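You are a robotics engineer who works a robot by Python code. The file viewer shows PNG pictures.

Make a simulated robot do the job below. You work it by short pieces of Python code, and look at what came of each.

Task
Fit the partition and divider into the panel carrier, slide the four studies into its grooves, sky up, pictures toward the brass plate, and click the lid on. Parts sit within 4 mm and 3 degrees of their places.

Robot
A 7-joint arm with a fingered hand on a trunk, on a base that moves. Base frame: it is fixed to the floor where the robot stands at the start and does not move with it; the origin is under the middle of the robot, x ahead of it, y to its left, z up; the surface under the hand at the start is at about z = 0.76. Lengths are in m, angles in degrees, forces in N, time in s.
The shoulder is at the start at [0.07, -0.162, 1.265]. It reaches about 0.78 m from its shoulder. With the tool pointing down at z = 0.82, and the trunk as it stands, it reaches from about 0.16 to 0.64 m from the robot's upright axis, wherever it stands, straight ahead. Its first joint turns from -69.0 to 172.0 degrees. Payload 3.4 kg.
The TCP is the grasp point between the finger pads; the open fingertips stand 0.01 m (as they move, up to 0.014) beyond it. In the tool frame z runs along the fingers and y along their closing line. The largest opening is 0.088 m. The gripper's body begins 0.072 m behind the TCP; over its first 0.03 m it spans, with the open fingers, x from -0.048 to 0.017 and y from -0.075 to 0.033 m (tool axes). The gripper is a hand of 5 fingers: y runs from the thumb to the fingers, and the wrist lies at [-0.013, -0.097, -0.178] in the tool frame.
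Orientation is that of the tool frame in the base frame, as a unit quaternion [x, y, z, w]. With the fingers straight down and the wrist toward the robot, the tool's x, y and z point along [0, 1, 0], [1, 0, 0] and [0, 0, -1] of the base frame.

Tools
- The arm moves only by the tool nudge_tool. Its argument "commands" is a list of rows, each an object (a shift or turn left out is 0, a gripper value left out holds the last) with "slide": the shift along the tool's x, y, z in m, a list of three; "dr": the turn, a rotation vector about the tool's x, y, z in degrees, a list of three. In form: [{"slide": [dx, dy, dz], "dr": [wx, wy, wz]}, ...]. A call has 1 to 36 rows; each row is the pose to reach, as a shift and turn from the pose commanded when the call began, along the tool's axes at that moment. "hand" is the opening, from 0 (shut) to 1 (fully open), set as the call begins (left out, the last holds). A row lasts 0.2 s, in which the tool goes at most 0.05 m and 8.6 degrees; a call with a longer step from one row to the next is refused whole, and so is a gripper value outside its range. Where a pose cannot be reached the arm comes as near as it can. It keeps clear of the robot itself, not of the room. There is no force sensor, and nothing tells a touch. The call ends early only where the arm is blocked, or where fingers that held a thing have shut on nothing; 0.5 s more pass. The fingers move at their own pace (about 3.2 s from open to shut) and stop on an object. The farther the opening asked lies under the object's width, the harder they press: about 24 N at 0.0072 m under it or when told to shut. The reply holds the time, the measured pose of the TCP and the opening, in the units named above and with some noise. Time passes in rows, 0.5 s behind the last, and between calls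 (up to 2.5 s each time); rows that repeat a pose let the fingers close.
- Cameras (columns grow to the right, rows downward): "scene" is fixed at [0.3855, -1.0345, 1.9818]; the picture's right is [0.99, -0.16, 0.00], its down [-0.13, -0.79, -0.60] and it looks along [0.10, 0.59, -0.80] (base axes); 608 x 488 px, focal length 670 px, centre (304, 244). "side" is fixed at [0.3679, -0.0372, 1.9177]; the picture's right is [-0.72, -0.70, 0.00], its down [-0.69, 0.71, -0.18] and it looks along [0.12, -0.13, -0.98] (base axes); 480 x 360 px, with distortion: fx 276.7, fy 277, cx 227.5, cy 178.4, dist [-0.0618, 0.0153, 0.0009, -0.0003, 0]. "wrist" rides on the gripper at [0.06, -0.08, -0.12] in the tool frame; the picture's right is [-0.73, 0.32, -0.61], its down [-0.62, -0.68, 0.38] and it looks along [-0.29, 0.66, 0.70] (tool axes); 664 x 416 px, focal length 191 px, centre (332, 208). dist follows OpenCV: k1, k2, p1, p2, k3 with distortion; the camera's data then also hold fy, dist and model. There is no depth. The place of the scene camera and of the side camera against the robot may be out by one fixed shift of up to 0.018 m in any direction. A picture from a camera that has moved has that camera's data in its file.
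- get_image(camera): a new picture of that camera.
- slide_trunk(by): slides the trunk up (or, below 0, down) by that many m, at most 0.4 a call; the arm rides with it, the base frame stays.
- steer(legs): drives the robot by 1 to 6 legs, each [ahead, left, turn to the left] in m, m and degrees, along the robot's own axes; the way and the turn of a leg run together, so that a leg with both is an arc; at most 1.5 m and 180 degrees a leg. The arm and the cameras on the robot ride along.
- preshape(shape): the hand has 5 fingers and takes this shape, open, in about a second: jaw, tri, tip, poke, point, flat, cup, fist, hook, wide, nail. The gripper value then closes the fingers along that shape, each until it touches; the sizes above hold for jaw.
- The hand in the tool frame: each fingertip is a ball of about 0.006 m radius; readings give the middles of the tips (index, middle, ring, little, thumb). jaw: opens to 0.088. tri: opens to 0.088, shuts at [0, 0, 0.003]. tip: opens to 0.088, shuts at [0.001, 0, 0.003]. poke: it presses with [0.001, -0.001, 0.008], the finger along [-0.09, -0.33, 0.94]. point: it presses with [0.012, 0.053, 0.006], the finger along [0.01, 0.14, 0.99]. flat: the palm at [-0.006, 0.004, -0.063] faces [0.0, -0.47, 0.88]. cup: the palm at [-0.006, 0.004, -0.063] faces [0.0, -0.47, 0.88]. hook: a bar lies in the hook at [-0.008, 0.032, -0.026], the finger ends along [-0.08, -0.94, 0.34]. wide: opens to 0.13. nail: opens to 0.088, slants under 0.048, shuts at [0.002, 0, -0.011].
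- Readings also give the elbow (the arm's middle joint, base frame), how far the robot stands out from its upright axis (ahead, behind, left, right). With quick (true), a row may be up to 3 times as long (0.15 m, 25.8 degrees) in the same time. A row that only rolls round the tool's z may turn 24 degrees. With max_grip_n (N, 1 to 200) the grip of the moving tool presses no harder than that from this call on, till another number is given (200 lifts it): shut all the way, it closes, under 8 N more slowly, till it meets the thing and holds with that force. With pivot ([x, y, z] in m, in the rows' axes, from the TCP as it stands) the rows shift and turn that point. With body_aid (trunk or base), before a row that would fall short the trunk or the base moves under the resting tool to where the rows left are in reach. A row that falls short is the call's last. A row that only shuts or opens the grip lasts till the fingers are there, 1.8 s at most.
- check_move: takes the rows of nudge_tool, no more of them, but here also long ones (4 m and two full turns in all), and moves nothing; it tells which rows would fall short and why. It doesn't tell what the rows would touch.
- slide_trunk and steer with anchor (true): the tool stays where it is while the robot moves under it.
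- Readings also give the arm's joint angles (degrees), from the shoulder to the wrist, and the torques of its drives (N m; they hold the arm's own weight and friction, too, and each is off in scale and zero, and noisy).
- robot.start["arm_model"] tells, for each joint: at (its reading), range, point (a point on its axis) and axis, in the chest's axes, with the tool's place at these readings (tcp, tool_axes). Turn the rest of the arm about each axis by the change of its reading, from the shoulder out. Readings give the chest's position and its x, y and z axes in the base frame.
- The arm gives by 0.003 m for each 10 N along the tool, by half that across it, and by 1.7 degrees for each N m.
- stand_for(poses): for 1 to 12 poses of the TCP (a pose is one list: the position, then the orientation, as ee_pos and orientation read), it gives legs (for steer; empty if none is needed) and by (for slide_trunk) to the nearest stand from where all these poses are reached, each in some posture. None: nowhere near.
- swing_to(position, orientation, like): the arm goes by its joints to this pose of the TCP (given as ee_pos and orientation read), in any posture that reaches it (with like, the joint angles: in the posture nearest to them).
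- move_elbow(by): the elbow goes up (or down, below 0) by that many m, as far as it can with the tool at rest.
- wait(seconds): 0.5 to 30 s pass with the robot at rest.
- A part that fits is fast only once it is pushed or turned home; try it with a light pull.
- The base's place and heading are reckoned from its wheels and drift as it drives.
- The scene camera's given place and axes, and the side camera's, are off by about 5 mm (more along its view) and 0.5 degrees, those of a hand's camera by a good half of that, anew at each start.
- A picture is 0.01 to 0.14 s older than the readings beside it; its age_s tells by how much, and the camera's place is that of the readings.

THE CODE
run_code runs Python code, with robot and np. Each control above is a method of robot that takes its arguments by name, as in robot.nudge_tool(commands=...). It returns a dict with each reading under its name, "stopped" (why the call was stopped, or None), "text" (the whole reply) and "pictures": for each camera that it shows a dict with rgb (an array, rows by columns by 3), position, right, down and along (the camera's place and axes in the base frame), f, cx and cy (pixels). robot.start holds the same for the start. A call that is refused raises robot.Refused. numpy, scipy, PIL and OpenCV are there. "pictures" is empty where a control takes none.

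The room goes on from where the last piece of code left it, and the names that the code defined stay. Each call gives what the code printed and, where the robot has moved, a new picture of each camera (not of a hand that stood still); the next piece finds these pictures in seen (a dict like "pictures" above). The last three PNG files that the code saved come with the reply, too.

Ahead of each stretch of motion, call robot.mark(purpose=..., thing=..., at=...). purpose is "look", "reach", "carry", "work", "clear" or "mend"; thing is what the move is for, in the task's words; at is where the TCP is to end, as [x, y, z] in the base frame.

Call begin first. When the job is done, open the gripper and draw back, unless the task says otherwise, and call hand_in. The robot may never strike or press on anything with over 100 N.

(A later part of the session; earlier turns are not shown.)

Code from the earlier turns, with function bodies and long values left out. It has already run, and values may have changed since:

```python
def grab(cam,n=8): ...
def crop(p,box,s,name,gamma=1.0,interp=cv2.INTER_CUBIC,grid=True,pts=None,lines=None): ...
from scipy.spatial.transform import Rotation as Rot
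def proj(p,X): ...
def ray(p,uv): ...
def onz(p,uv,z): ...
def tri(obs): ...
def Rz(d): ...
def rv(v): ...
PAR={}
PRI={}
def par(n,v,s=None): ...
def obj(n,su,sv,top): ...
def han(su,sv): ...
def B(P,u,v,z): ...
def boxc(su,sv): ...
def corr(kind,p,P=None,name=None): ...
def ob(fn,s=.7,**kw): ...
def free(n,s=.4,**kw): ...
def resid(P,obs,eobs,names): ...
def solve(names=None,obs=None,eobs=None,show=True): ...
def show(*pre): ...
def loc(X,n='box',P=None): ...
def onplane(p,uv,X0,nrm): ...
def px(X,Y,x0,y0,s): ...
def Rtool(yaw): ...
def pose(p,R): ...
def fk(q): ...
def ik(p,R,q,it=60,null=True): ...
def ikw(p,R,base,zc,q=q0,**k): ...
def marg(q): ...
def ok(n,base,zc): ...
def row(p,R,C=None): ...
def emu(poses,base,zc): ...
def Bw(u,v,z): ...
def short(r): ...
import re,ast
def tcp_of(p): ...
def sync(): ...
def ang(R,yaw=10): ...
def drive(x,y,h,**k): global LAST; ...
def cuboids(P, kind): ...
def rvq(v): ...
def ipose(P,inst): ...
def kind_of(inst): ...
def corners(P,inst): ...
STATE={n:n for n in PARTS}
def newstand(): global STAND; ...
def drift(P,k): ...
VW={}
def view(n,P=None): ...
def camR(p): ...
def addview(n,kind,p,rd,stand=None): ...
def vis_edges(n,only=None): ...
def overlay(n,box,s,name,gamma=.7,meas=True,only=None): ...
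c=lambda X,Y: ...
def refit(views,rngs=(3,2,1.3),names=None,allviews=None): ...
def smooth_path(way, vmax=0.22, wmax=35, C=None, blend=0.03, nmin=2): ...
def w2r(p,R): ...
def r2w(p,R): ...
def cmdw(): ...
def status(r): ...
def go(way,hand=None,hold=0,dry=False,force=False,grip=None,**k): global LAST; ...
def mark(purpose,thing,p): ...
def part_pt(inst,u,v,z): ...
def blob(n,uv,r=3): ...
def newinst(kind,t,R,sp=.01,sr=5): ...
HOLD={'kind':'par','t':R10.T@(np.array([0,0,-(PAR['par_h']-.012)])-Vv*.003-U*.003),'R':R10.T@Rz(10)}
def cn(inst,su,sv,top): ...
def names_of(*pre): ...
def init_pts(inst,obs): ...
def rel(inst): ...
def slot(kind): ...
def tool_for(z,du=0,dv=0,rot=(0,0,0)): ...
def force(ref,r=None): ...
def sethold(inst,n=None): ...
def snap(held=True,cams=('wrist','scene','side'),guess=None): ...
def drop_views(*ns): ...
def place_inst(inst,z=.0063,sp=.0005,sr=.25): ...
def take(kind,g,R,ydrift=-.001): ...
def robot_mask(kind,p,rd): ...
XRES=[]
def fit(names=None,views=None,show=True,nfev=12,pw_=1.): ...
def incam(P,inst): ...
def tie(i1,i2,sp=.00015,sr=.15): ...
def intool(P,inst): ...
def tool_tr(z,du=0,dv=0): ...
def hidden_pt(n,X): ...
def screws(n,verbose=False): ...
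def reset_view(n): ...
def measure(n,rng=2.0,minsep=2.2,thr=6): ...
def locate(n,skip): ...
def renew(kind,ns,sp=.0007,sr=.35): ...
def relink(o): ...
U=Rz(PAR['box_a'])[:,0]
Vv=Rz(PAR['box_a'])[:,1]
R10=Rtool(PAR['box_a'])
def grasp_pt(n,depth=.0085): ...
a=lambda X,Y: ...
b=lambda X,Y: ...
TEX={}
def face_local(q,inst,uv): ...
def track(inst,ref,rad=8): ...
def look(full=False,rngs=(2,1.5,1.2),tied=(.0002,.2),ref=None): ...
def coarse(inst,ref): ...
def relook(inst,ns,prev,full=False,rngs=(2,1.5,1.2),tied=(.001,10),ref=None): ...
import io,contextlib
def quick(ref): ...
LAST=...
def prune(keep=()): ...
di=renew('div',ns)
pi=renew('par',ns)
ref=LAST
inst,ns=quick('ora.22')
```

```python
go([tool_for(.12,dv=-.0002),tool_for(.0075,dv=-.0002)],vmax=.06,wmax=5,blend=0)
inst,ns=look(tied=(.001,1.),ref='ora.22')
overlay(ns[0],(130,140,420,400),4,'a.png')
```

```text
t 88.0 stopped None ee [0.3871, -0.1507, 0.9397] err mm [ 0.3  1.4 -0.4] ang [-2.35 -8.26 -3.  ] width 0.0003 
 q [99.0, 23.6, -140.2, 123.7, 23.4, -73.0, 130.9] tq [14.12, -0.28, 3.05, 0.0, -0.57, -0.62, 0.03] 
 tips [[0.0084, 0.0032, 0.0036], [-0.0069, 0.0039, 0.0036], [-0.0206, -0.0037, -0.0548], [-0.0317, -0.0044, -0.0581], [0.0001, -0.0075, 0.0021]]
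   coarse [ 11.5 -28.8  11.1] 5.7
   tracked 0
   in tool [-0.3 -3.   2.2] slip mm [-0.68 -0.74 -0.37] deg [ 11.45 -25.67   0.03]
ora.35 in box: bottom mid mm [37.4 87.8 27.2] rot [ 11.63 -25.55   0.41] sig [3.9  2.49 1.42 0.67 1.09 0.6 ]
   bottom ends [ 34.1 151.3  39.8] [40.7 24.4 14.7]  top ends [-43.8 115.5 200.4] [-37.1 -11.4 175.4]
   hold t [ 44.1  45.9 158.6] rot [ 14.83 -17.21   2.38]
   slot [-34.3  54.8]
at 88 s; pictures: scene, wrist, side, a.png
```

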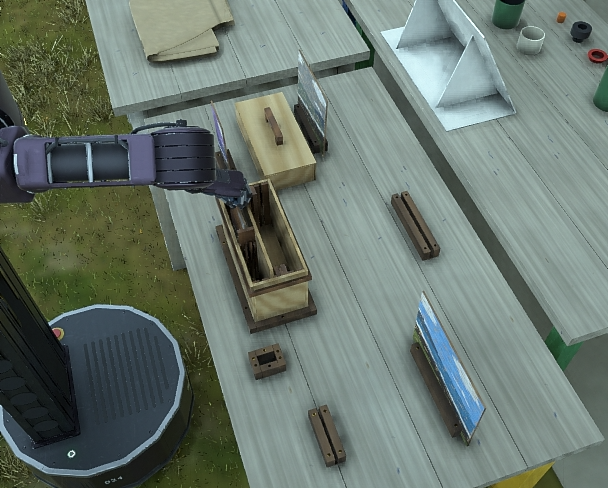

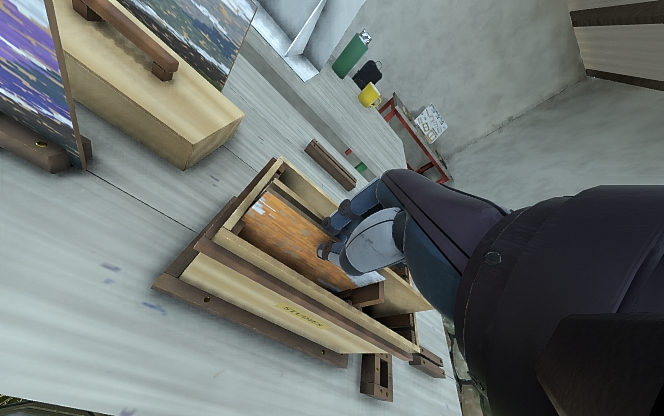

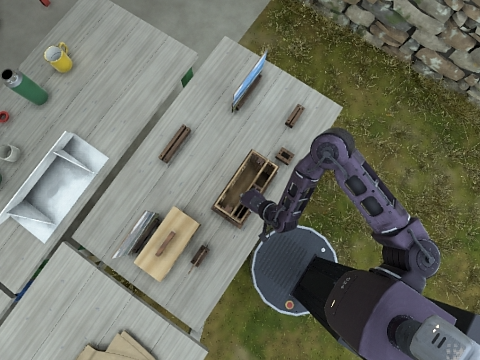

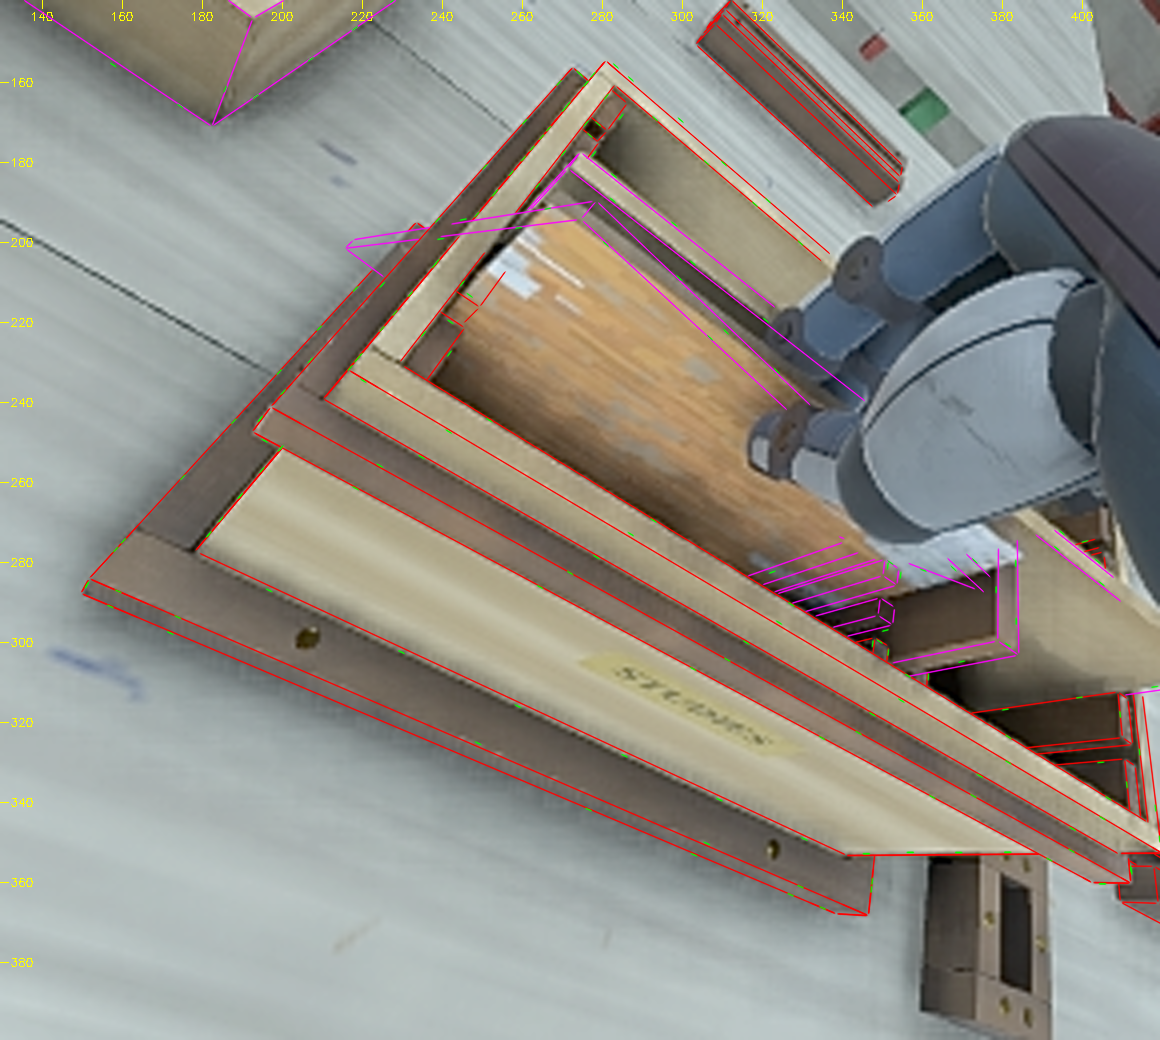

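```python
inst,ns=relook('ora.35',ns,'ora.34',tied=(.001,.5))
overlay(ns[0],(200,160,400,320),6,'a.png')
g=grasp_pt('pur',.012);p0,Rr=cmdw();print(g)
R20=Rtool(PAR['box_a']+10);u,v=slot('pur')
go([(p0+[0,0,.06],Rr),(g+[0,0,.055],R10),(g,R10),(g+[0,0,.215],R10),(Bw(u,v,g[2]+.215),R20),(Bw(u,v,g[2]+.008),R20)],dry=True)
```

```text
in tool [ 1.  -2.1  3. ] slip mm [0.63 0.16 0.41] deg [-0.02 -0.07  0.27]
ora.35 in box: bottom mid mm [-33.9  56.    6.7] rot [0.07 0.02 0.69] sig [1.51 0.98 0.57 0.35 0.44 0.33]
   bottom ends [-34.6 120.7   6.8] [-33.1  -8.7   6.6]  top ends [-34.6 120.5 188.9] [-33.   -9.  188.7]
   hold t [  8.7 -25.7 170.6] rot [2.67 8.03 4.12]
   slot [-34.3  54.8]
[0.3737 0.111  0.9307]
NOT MOVED 30 every row is in reach
at 88 s; pictures: scene, wrist, side, a.png
```

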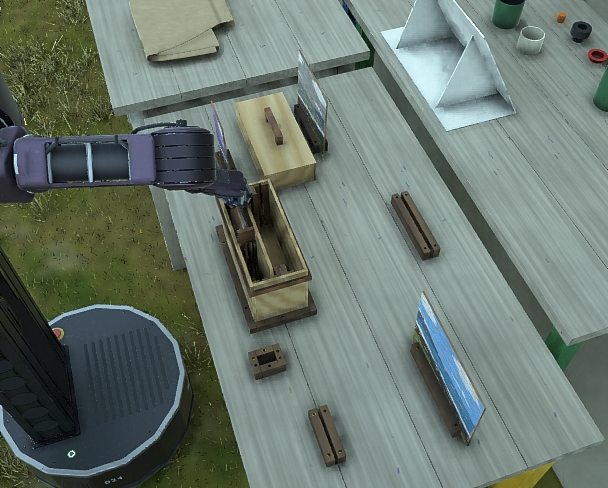

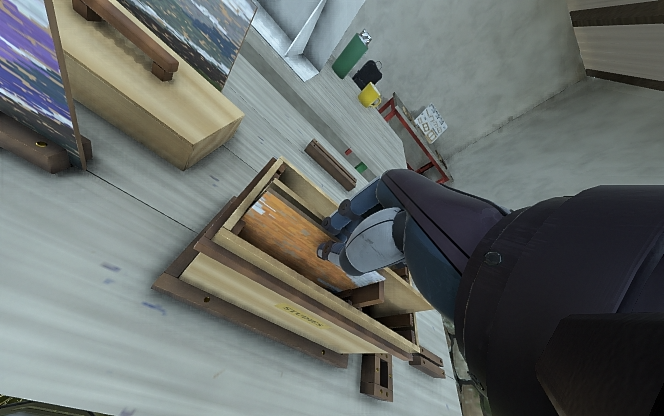

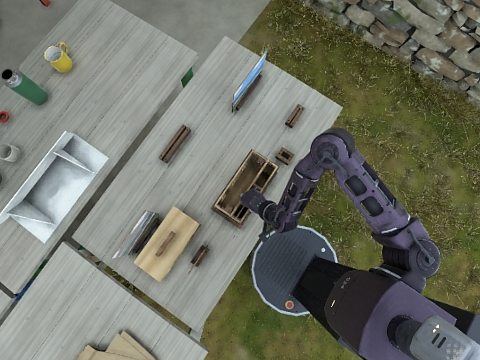

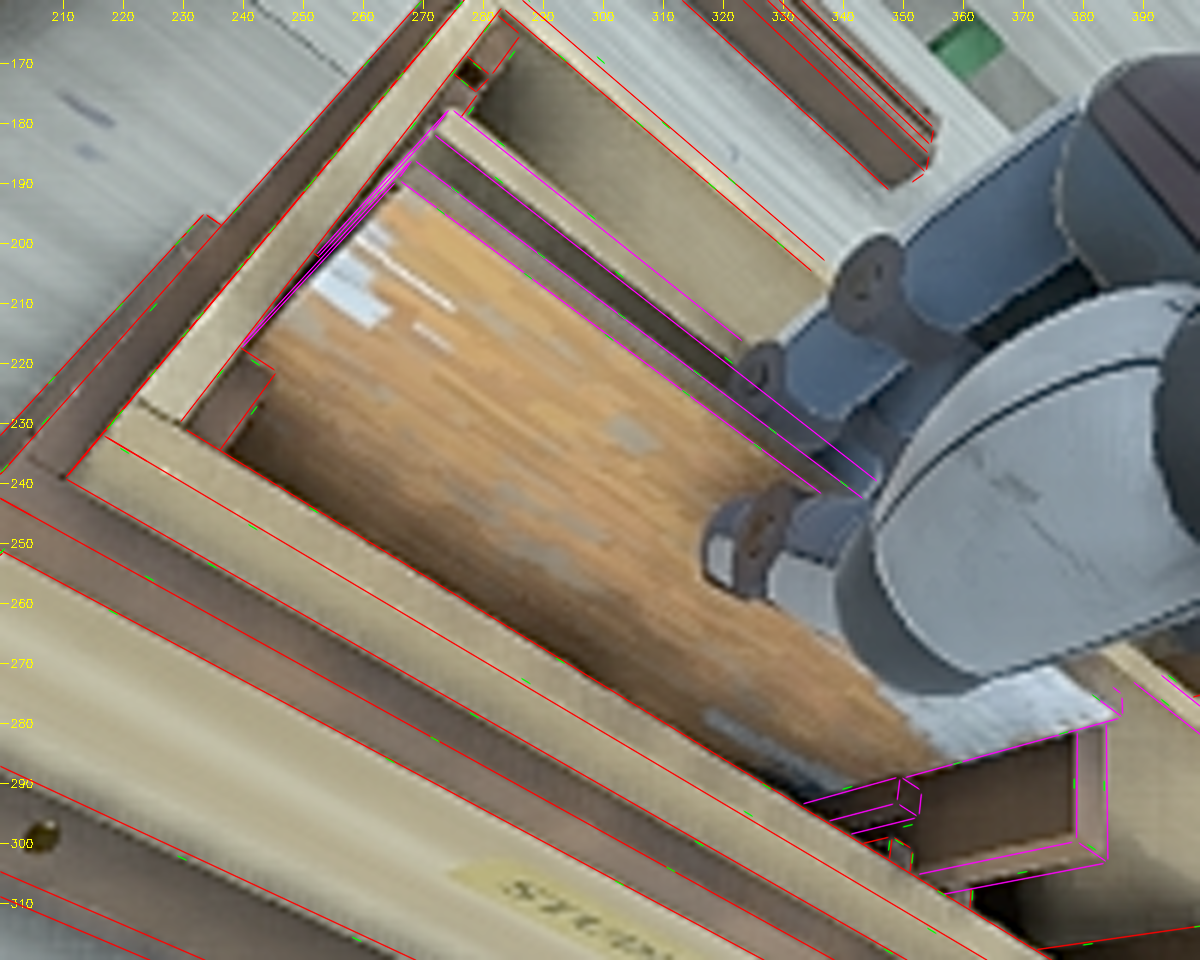

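```python
mark('clear','orange study',p0+[0,0,.05])
go(None,hand=.17);HOLD.clear()
go([(p0+[0,0,.05]-U*.001,Rr)],vmax=.12)
place_inst(newinst('ora',*ipose(PAR,inst)),.0067,.0007,.35);prune()
mark('reach','purple study',g)
LAST=robot.preshape(shape='jaw')
go([(g+[0,-.03,.06],R10),(g+[0,0,.04],R10)],hand=.35,vmax=.2)
_,ns=snap(False);locate(ns[0],None)
refit(ns,(2,1.3),names_of(STATE['ora'],ns[0],'pur'),None)
rel(STATE['ora']);show('pur_')
overlay(ns[0],(180,150,480,400),4,'a.png');overlay(ns[1],(205,160,340,340),6,'b.png')
```

```text
t 89.4 stopped None ee [0.3851, -0.1507, 0.9413] err mm [-1.7  1.4  1.2] ang [-2.28 -8.35 -2.92] width 0.0189 
 q [99.1, 23.7, -140.2, 124.1, 23.4, -73.2, 131.0] tq [15.08, 0.83, 2.67, -1.36, -0.59, -0.91, 0.01] 
 tips [[0.0063, 0.0125, 0.0029], [-0.0089, 0.0143, 0.0023], [-0.0208, -0.0057, -0.0463], [-0.0312, -0.0071, -0.0526], [0.0002, -0.0151, 0.0022]]
t 90.9 stopped None ee [0.3853, -0.1527, 0.9909] err mm [-0.5 -0.5  0.8] ang [-2.35 -8.26 -3.  ] width 0.0158 
 q [107.2, 26.1, -137.8, 129.5, 30.3, -72.9, 127.5] tq [14.46, -0.09, 3.19, 0.24, -0.45, -0.52, 0.03] 
 tips [[0.0078, 0.0141, 0.0043], [-0.0067, 0.0122, 0.0036], [-0.0208, -0.0057, -0.0463], [-0.0306, -0.0065, -0.0519], [0.0002, -0.0151, 0.0022]]
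t 94.9 stopped None ee [0.3703, 0.1139, 0.9715] err mm [-0.6 -1.4  0.8] ang [0.25 0.06 0.3 ] width 0.0313 
 q [83.6, -9.6, -106.0, 79.5, 48.3, -77.6, 100.0] tq [14.87, 0.05, 4.14, -0.21, -0.56, -0.12, 0.03] 
 tips [[0.0052, 0.0214, 0.0028], [-0.0088, 0.0226, 0.0025], [-0.0231, 0.0222, 0.0011], [-0.0349, 0.0231, -0.0098], [-0.0003, -0.0215, 0.0034]]
it 1 n 4333 med 0.33 out 0.004
it 1 n 4331 med 0.33 out 0.004
ora.36 in box: bottom mid mm [-33.6  55.    6.2] rot [-0.01 -0.24 -0.02] sig [0.42 0.61 0.47 0.1  0.18 0.13]
   bottom ends [-33.6 119.7   6.2] [-33.7  -9.8   6.2]  top ends [-34.4 119.8 188.3] [-34.4  -9.7 188.3]
pur_x=0.3742(0.0001) pur_y=0.1111(0.0003) pur_a=9.8049(0.0757) pur_w=0.1000(0.0005) pur_h=0.1820(0.0003) pur_t=0.0039(0.0000) pur_rv=-1.7564(0.0322)
at 95 s; pictures: scene, wrist, side, a.png, b.png
```

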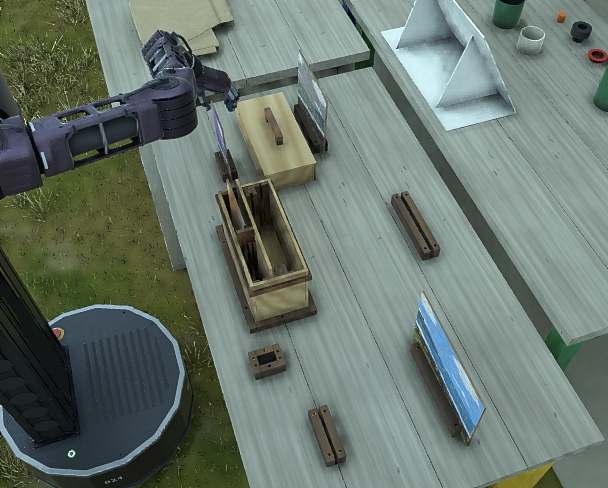

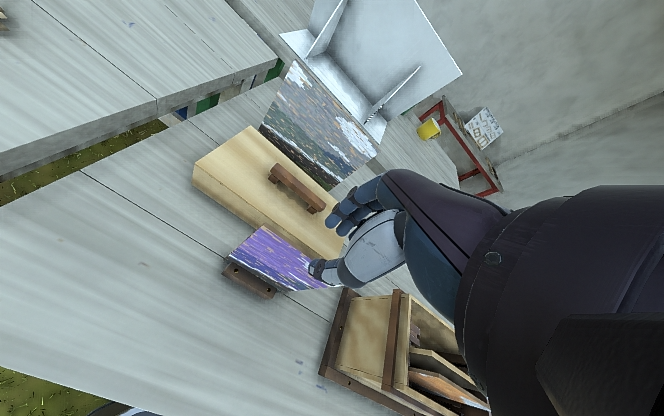

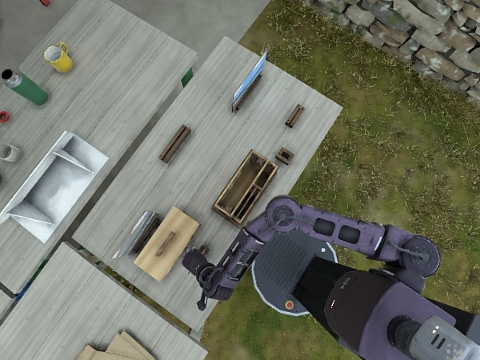

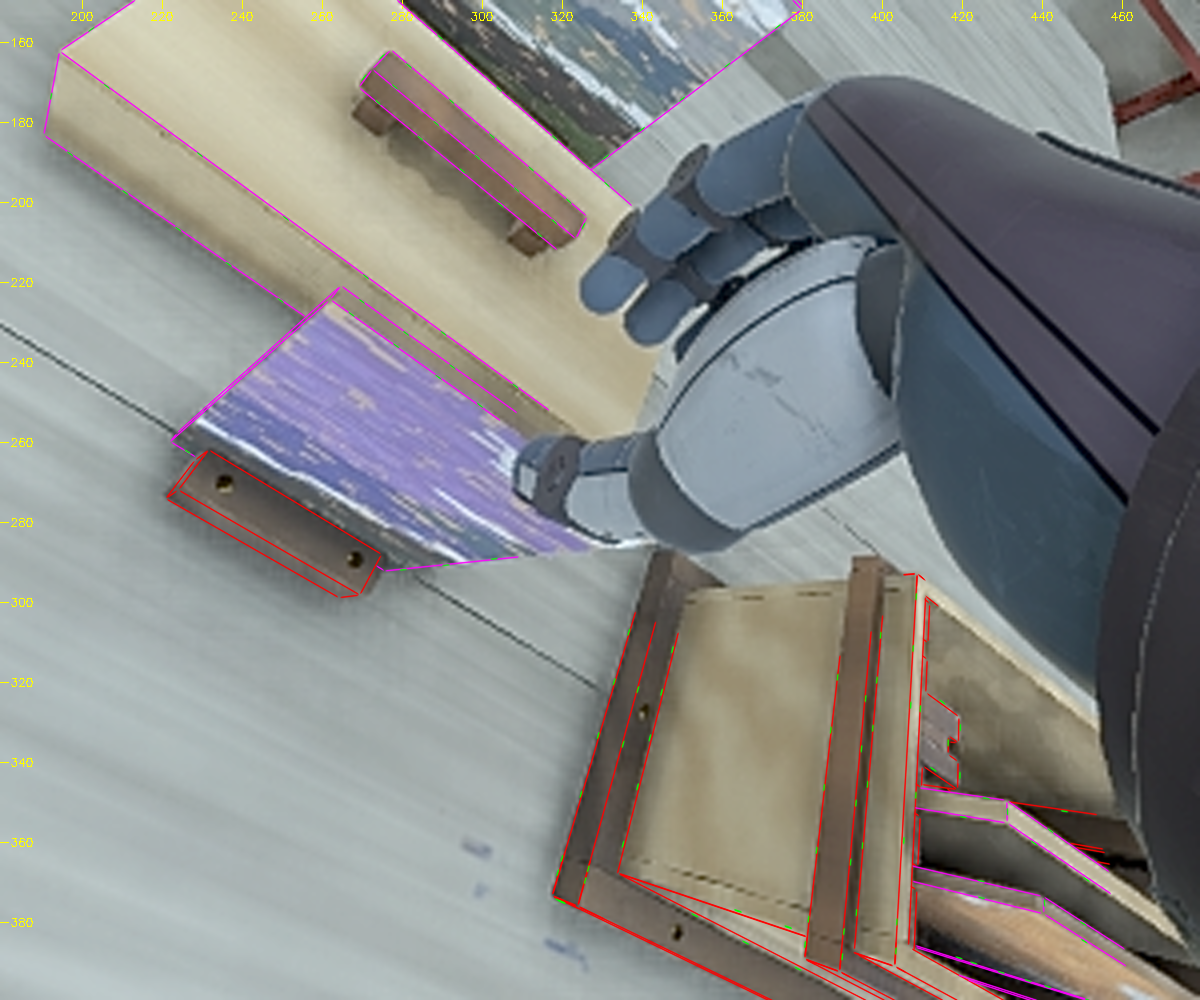

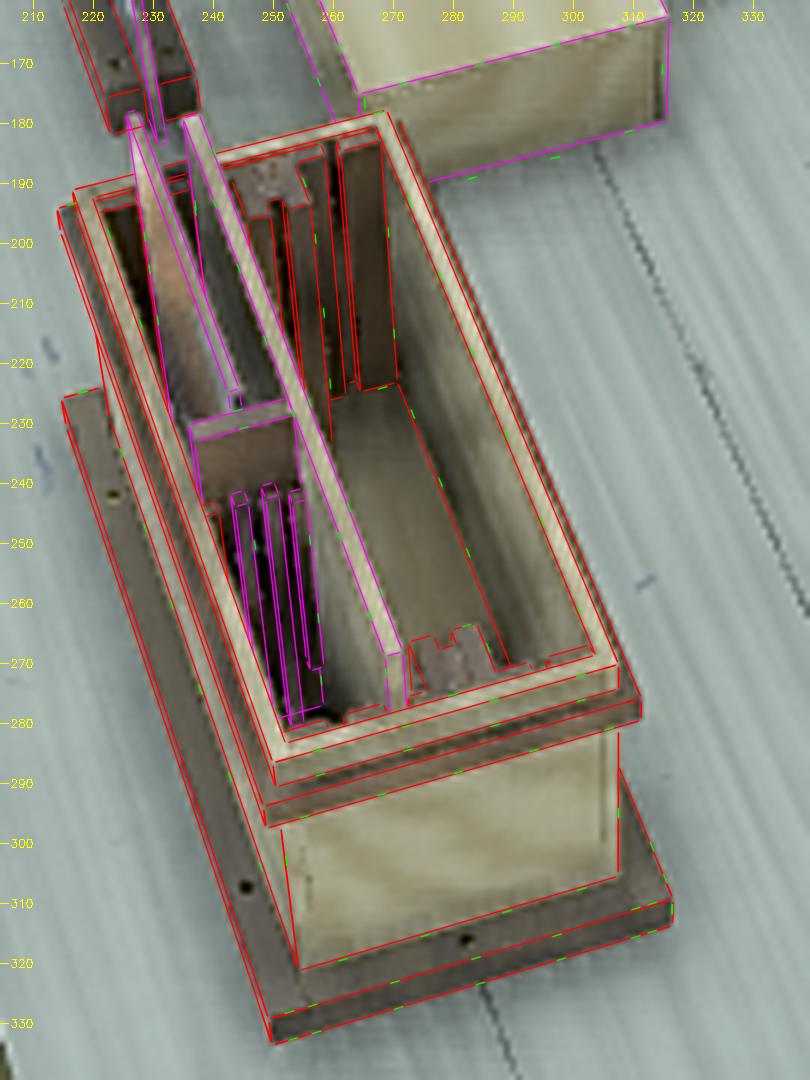

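```python
g=grasp_pt('pur',.012)+U*.001+Vv*.001;take('pur',g,R10,0)
def expect(kind,depth,rot=(1.,2.,-10.)):
    Rp=Rtool(0).T@rv(rot);HOLD.clear();HOLD.update(kind=kind,R=Rp,t=np.array([0,-.003,.002])-Rp@[0,0,PAR[kind+'_h']-depth-.002])
expect('pur',.012);hov=tool_for(.197,dv=-.004)
way=[(g+[0,0,.08],R10),(g+[.008,-.04,.215],R10@rv([0,0,-3])),tool_for(.215,dv=.01),hov]
go([(g,R10)]+way,dry=True)
mark('reach','purple study',g)
go([(g,R10)],vmax=.1)
go(None,hand=0,hold=1)
crop(grab('wrist',6),(200,160,420,340),5,'a.png',.7)
```

```text
NOT MOVED 17 every row is in reach
t 96.0 stopped None ee [0.3721, 0.1166, 0.9319] err mm [0.4 0.1 1.2] ang [0.18 0.15 0.3 ] width 0.0313 
 q [72.2, -9.0, -99.8, 75.1, 36.9, -79.5, 94.3] tq [15.15, -1.09, 4.23, 0.84, -0.62, -0.13, 0.01] 
 tips [[0.0052, 0.0214, 0.0028], [-0.0088, 0.0226, 0.0025], [-0.0231, 0.0222, 0.0011], [-0.0349, 0.0231, -0.0098], [-0.0003, -0.0215, 0.0034]]
t 97.8 stopped None ee [0.3718, 0.1166, 0.9314] err mm [0.1 0.1 0.7] ang [0.01 0.16 0.55] width 0.0003 
 q [72.2, -9.0, -99.9, 75.1, 36.9, -79.4, 94.2] tq [16.02, -1.06, 4.5, 0.8, -0.6, 0.09, 0.12] 
 tips [[0.0062, 0.004, 0.0028], [-0.0073, 0.0045, 0.0023], [-0.0225, 0.0042, 0.0], [-0.0363, 0.004, -0.0101], [0.0006, -0.0061, 0.002]]
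at 98 s; pictures: scene, wrist, side, a.png
```

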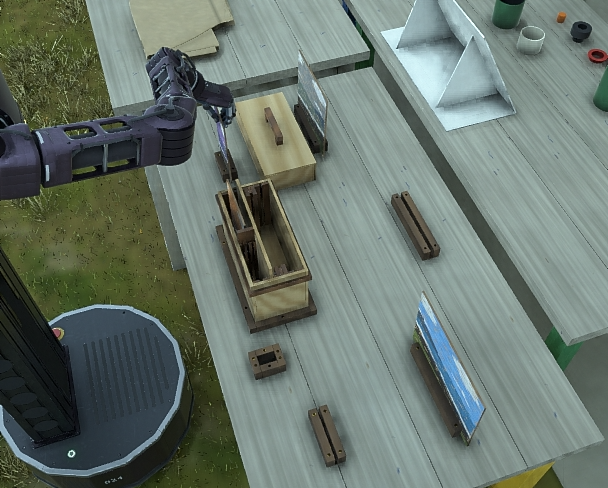

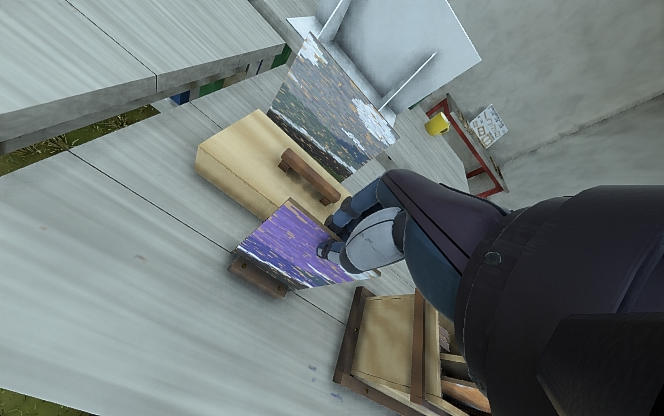

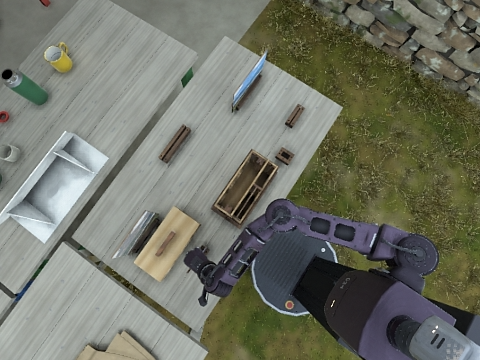

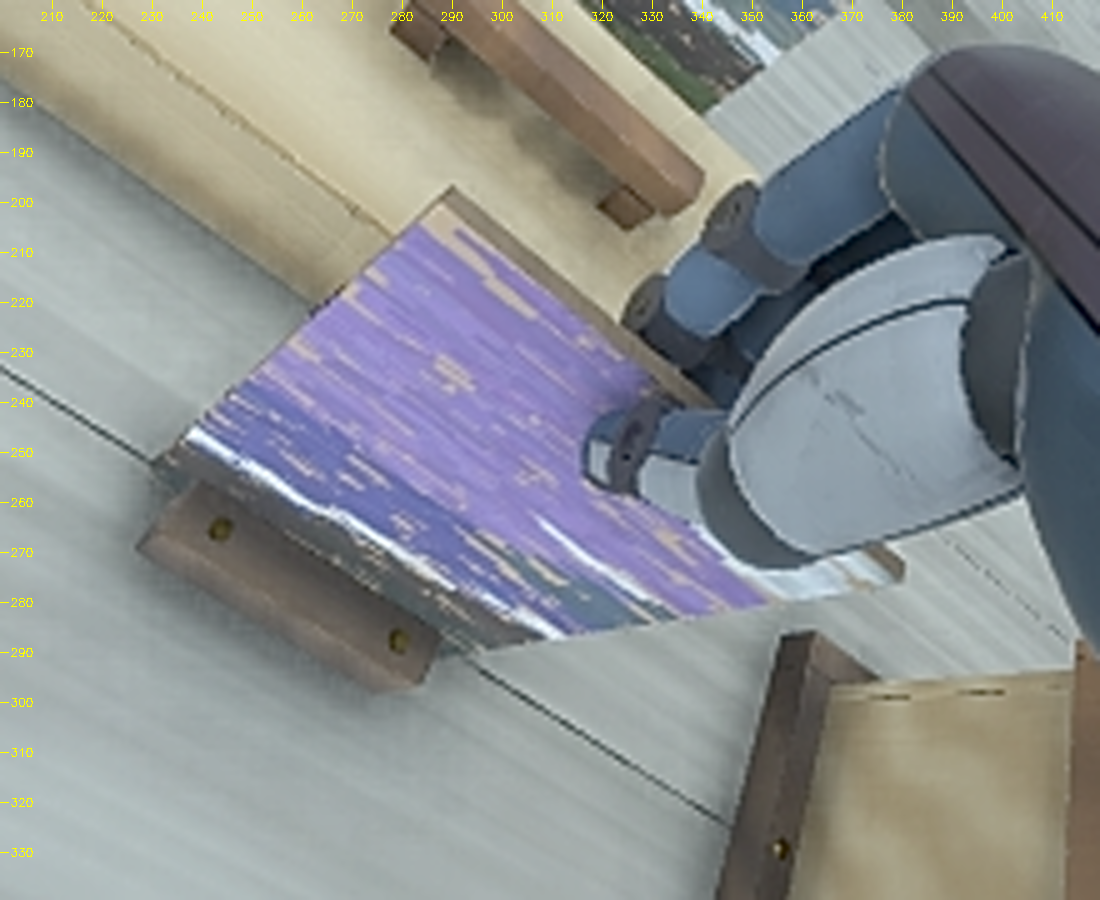

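```python
def ref_in_stand(kind,pts):
    t,R=ipose(PAR,kind);inst,ns=snap(guess=(t,Rz(PAR['box_a'])));locate(ns[0],inst)
    for k,s in (('x',.0012),('y',.001),('z',.0005),('a',.6),('ru',.3)): PRI[f'{inst}_{k}']=(PRI[f'{inst}_{k}'][0],s)
    if pts: init_pts(inst,[(c,ns[0],uv) for c,uv in pts])
    for c,uv in pts: ob(cn(inst,*c),.4,**{ns[0]:uv})
    refit(ns,(2,1.3),names_of(inst,ns[0]),ns);return inst,ns
a=lambda X,Y:px(X,Y,200,160,5)
PREF,ns=ref_in_stand('pur',[((1,1,1),a(453,184)),((-1,1,1),a(444,201)),((-1,-1,1),a(904,584)),((1,-1,1),a(906,564))]);sethold(PREF)
mark('carry','purple study',hov[0]-[0,0,.19])
go(way,vmax=.16,blend=.025)
inst,ns=look(tied=(.001,10),ref=PREF)
overlay(ns[0],(190,170,400,330),6,'a.png');overlay(ns[1],(205,140,295,290),8,'b.png',only=[inst],meas=False)
```

```text
init res [ 0.   0.6 -0.8  0.8 -0.1 -0.8  0.2 -0.9  0.1 -0.4  0.3 -1.2  0.7 -0.1]
it 1 n 337 med 0.45 out 0.0
it 1 n 335 med 0.44 out 0.0
   hold t [ -1.5  -0.2 169.8] rot [ 0.06 -0.33 -1.08]
t 103.2 stopped None ee [0.4128, -0.2777, 1.1274] err mm [ 1.8 -0.4 -0.4] ang [-0.98 -1.87 10.36] width 0.0003 
 q [121.3, 68.1, -117.9, 127.7, 67.6, -60.3, 56.1] tq [9.75, -2.85, 4.72, -1.02, -0.43, 0.31, 0.0] 
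 tips [[0.0043, 0.0055, 0.0038], [-0.0087, 0.0033, 0.0018], [-0.023, 0.0028, -0.0004], [-0.0336, 0.0008, -0.0111], [0.0006, -0.0061, 0.002]]
   coarse [-1.5  1.8 -7.1] 9.0
   tracked 57
   in tool [-0.6  0.1  0.6] slip mm [ 0.17  0.32 -0.41] deg [-1.63  1.94 -7.55]
pur.38 in box: bottom mid mm [-28.8 -81.1 197.2] rot [-2.4  -0.45  1.15] sig [0.15 0.2  0.32 0.08 0.07 0.11]
   bottom ends [-29.8 -31.1 195.1] [ -27.8 -131.1  199.3]  top ends [-31.3 -23.5 377. ] [ -29.3 -123.5  381.2]
   hold t [ -4.5  -4.5 170. ] rot [-1.42  1.75 -8.81]
   slot [-34.3 -70. ]
at 103 s; pictures: scene, wrist, side, a.png, b.png
```

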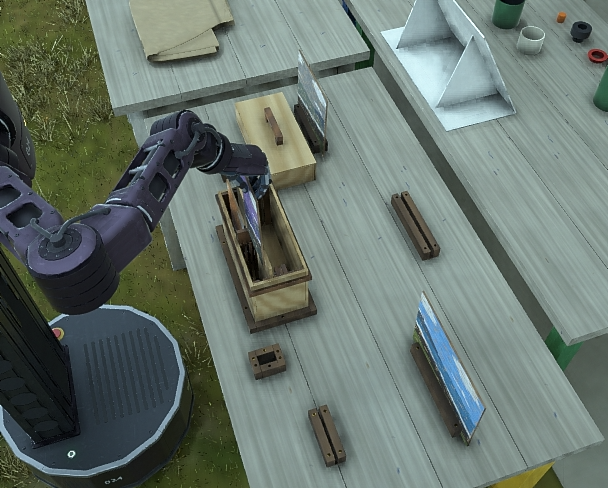

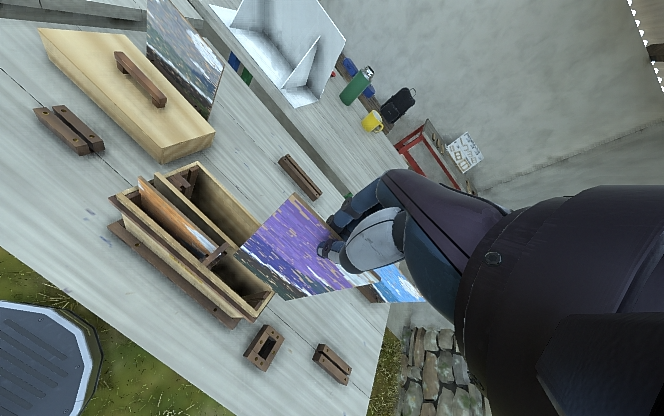

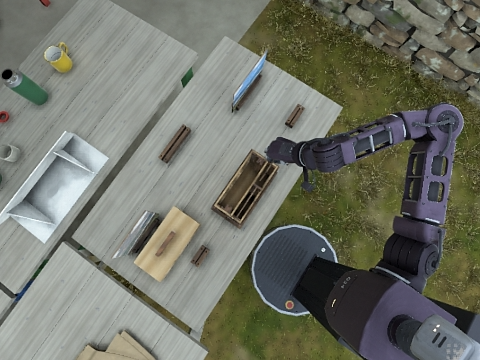

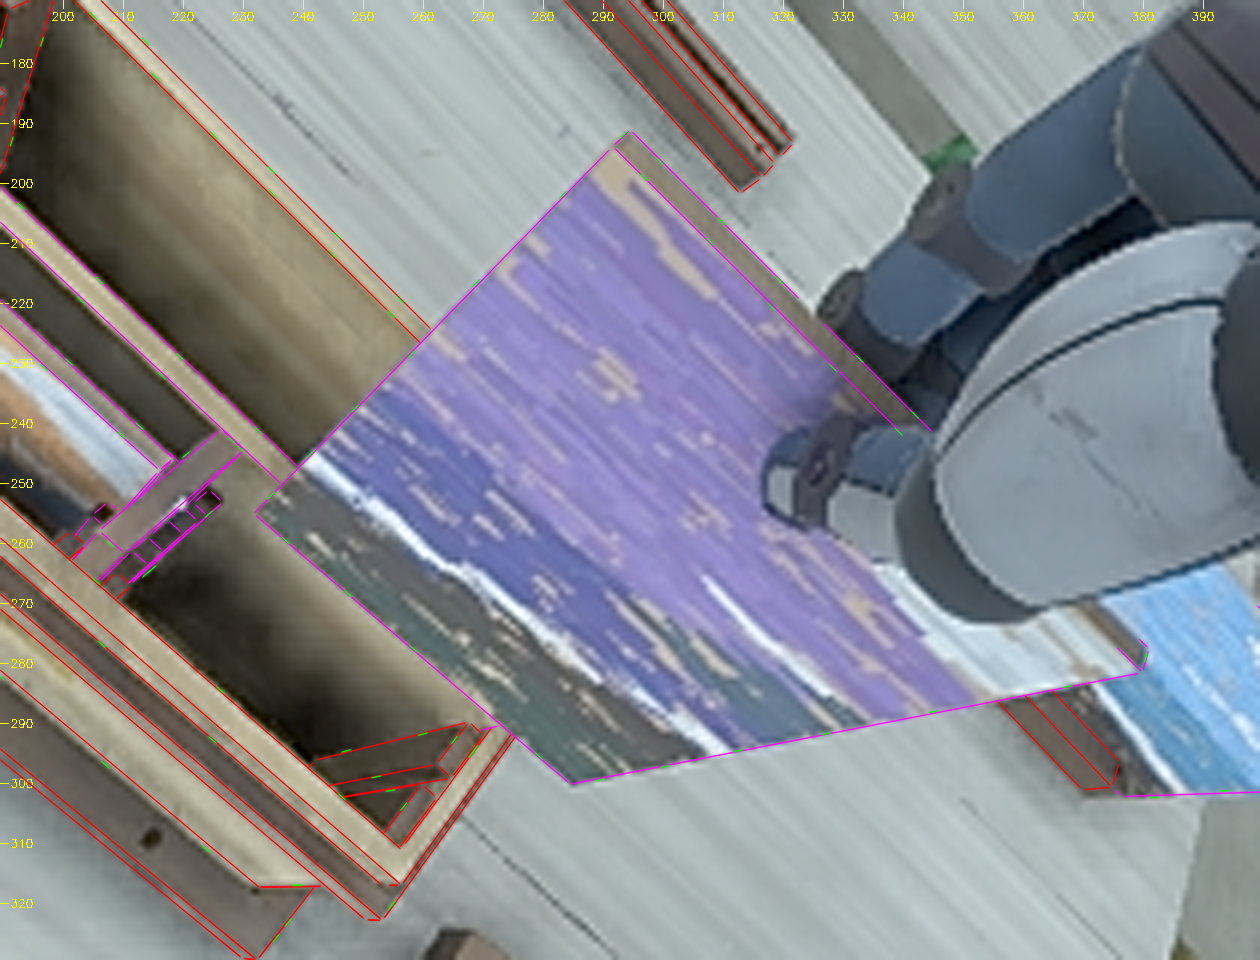

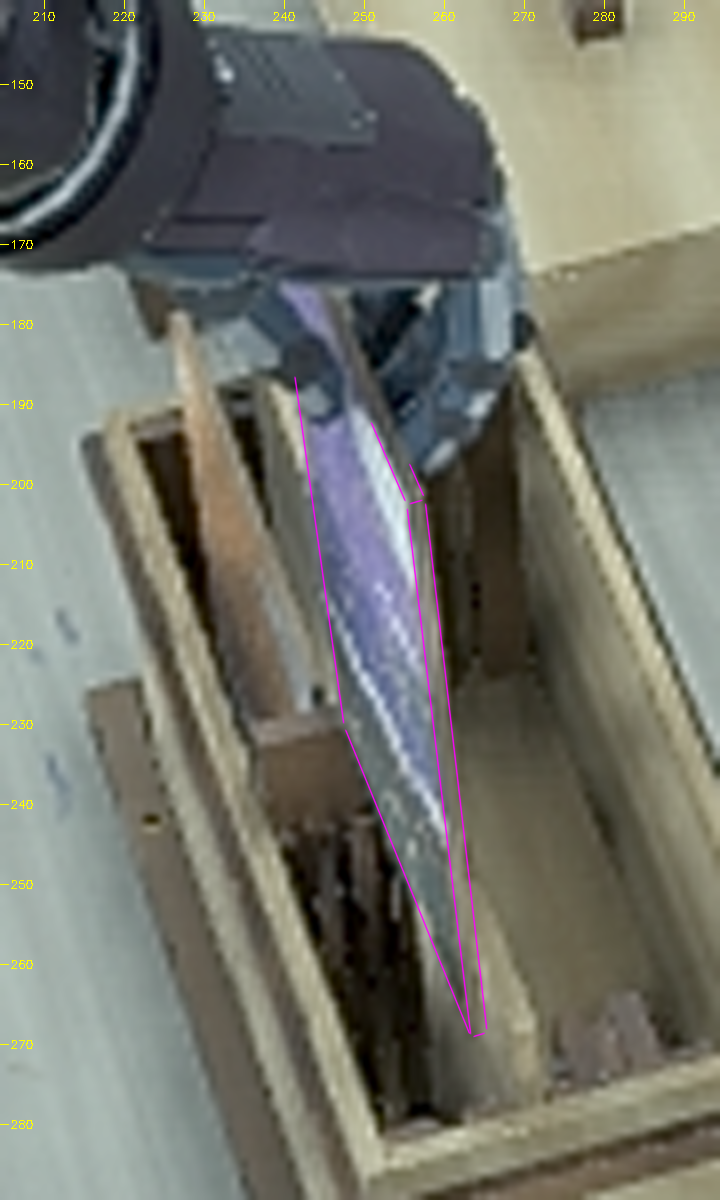

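```python
XRES[:]=[x for x in XRES if x[1] is not TEX[inst]]
refit(ns,(1.3,1.2),names_of(inst,ns[0]),ns);rel(inst);sethold(inst);PREF=inst;prune([PREF])
go([tool_for(.184,dv=-.004),tool_for(.17,dv=-.004),tool_for(.153,dv=-.0005)],vmax=.05,wmax=8,blend=.003)
inst,ns=look(tied=(.001,10),ref=PREF)
overlay(ns[0],(190,170,400,330),6,'a.png')
```

```text
it 1 n 367 med 0.37 out 0.003
it 1 n 364 med 0.37 out 0.0
pur.38 in box: bottom mid mm [-28.8 -81.1 197.2] rot [-2.47 -0.47  1.12] sig [0.18 0.24 0.34 0.1  0.08 0.15]
   bottom ends [-29.8 -31.2 195. ] [ -27.8 -131.1  199.4]  top ends [-31.3 -23.3 376.9] [ -29.4 -123.3  381.2]
   hold t [ -4.6  -4.4 170. ] rot [-1.48  1.74 -8.83]
t 105.0 stopped None ee [0.4058, -0.2748, 1.0831] err mm [-0.6 -0.1 -0.7] ang [ 1.31 -1.74  9.38] width 0.0003 
 q [113.9, 69.2, -119.3, 129.4, 58.3, -55.9, 62.5] tq [9.61, -1.86, 4.45, -0.56, -0.51, 0.43, 0.03] 
 tips [[0.0043, 0.0055, 0.0038], [-0.0087, 0.0033, 0.0018], [-0.0223, 0.0023, -0.0002], [-0.0336, 0.0008, -0.0111], [0.0006, -0.0061, 0.002]]
   coarse [0.6 0.4 0.2] 1.6
   tracked 63
   in tool [-0.4  0.1  0.8] slip mm [-0.    0.09  0.15] deg [0.61 0.49 0.34]
pur.39 in box: bottom mid mm [-36.5 -68.6 152.6] rot [0.47 0.32 0.54] sig [0.14 0.18 0.31 0.08 0.07 0.11]
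   bottom ends [-37.  -18.6 153. ] [ -36.  -118.6  152.2]  top ends [-36.  -20.1 335. ] [ -35.  -120.1  334.2]
   hold t [ -2.3  -6.4 170.4] rot [-0.98  2.03 -8.31]
   slot [-34.3 -70. ]
at 105 s; pictures: scene, wrist, side, a.png
```

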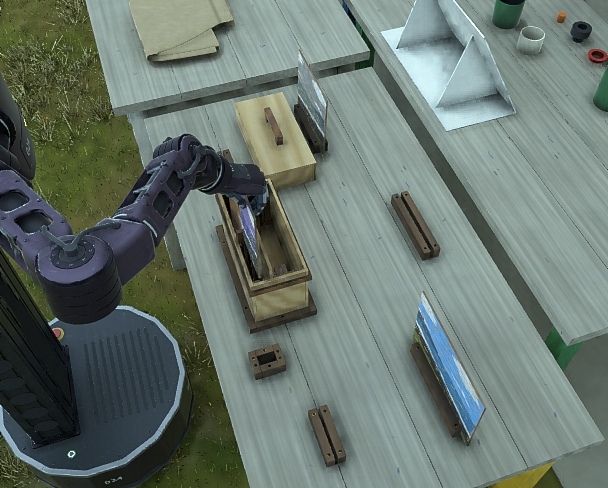

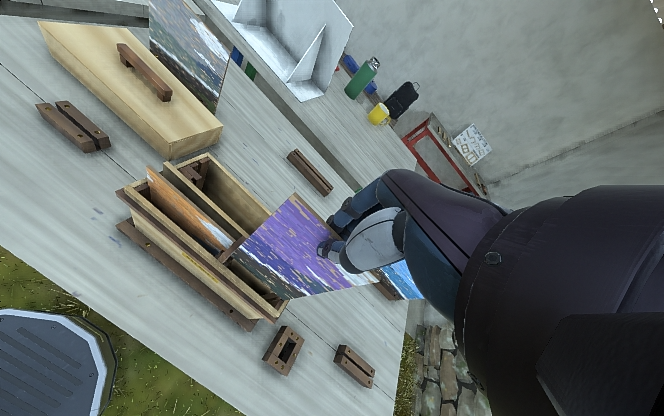

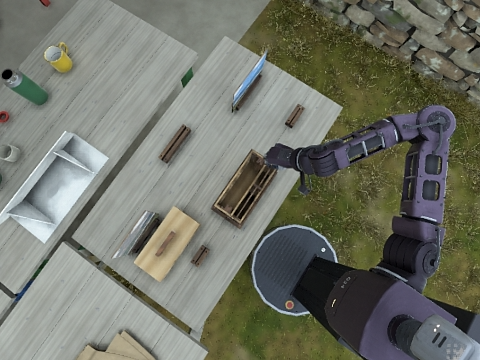

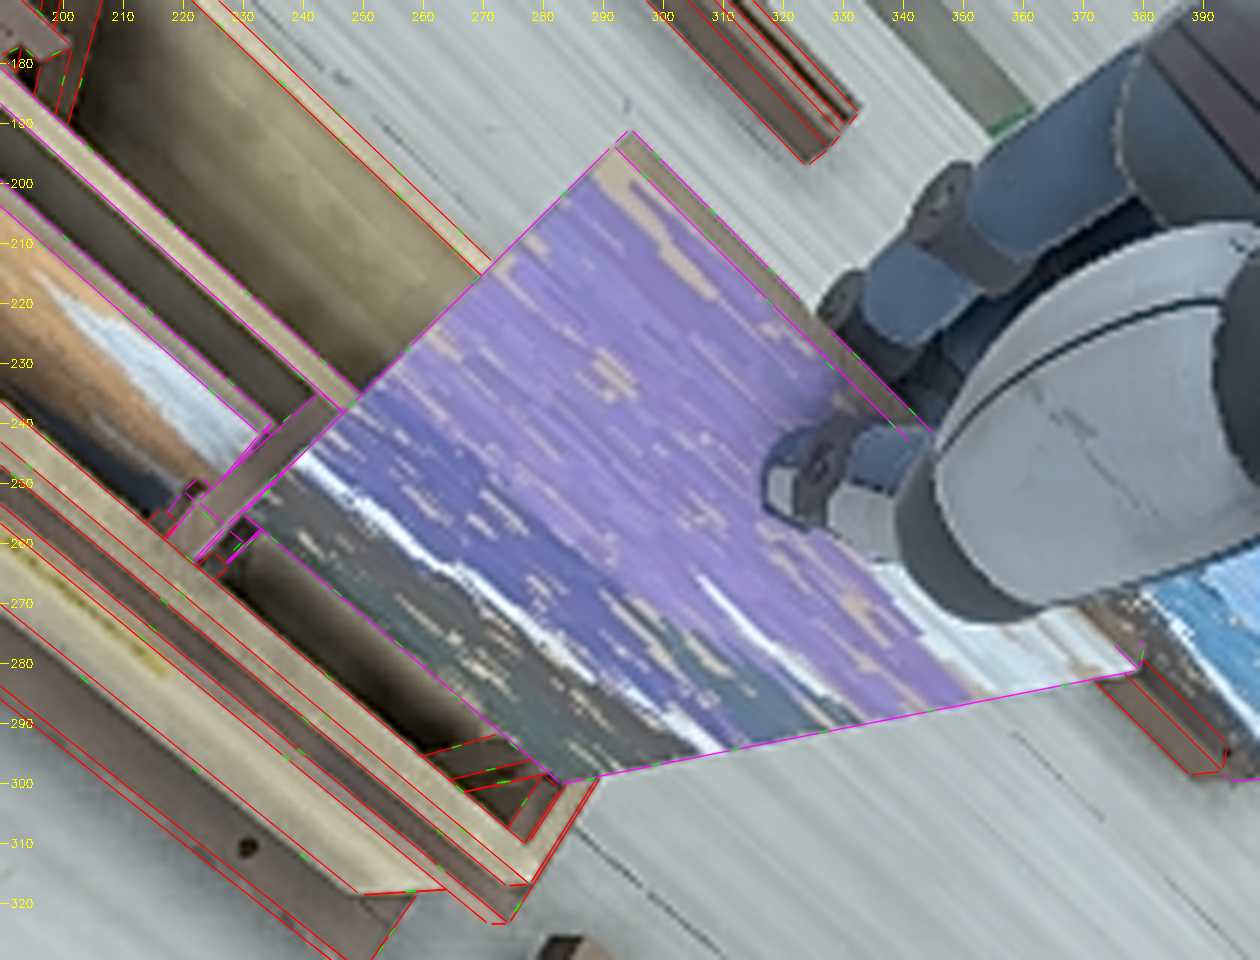

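```python
go([tool_for(.151,du=.0001,dv=.0004)],vmax=.02,wmax=4)
inst,ns=quick(PREF)
```

```text
t 106.3 stopped None ee [0.4087, -0.2739, 1.0821] err mm [ 1.   0.2 -0.1] ang [ 0.96 -2.04  8.8 ] width 0.0003 
 q [113.6, 68.6, -119.2, 129.3, 57.3, -56.5, 63.6] tq [9.74, -2.63, 4.57, -0.58, -0.45, 0.29, 0.01] 
 tips [[0.0043, 0.0055, 0.0038], [-0.0086, 0.0045, 0.0027], [-0.0223, 0.0023, -0.0002], [-0.0336, 0.0008, -0.0111], [0.0006, -0.0061, 0.002]]
pur.40 t 106.3 in hand [-1.1  1.9 -8.5] [-0.4  0.2  1. ] ends [-32.9 -20.1 151.6] [ -33.  -120.1  151.8] w 0.0003 [ 4.3  5.5  3.8 -8.6  4.5  2.7  0.6 -6.1  2. ]
at 106 s; pictures: scene, wrist, side
```

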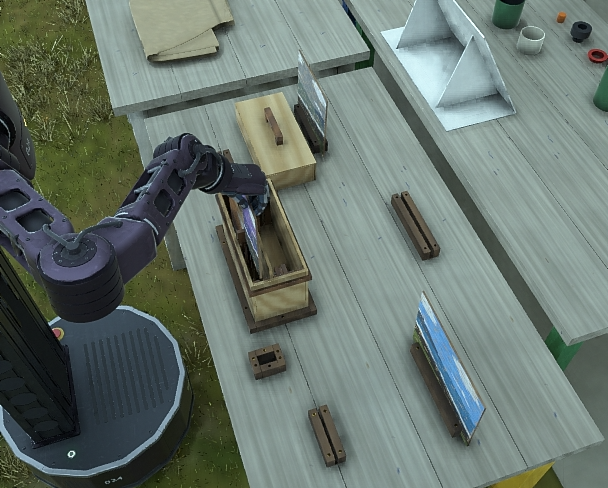

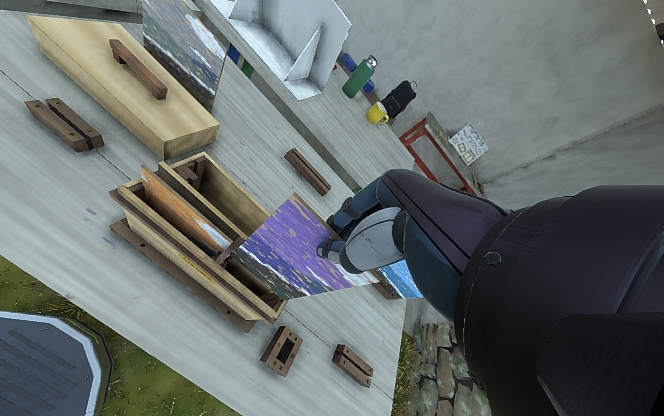

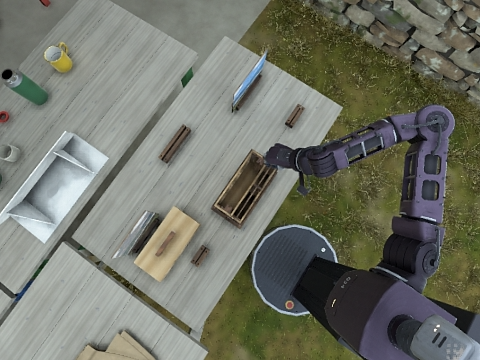

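```python
go([tool_tr(.1495,du=0,dv=.0003),tool_tr(.142,du=0,dv=.0003)],vmax=.02,blend=0)
inst,ns=quick(PREF)
overlay(ns[0],(190,170,400,330),6,'a.png')
```

```text
t 107.4 stopped None ee [0.4061, -0.2752, 1.0733] err mm [-0.3 -1.3  0.8] ang [ 0.96 -2.04  8.8 ] width 0.0003 
 q [112.0, 68.7, -119.5, 129.7, 55.0, -56.0, 65.0] tq [9.59, -2.32, 4.56, -0.6, -0.53, 0.36, 0.04] 
 tips [[0.0043, 0.0055, 0.0038], [-0.0086, 0.0045, 0.0027], [-0.0223, 0.0023, -0.0002], [-0.0347, 0.0009, -0.0117], [0.0006, -0.0061, 0.002]]
pur.41 t 107.4 in hand [-1.3  1.8 -8.3] [-0.4 -0.1  0.9] ends [-35.1 -19.8 141.7] [ -35.  -119.8  142.1] w 0.0003 [ 4.3  5.5  3.8 -8.6  4.5  2.7  0.6 -6.1  2. ]
at 107 s; pictures: scene, wrist, side, a.png
```

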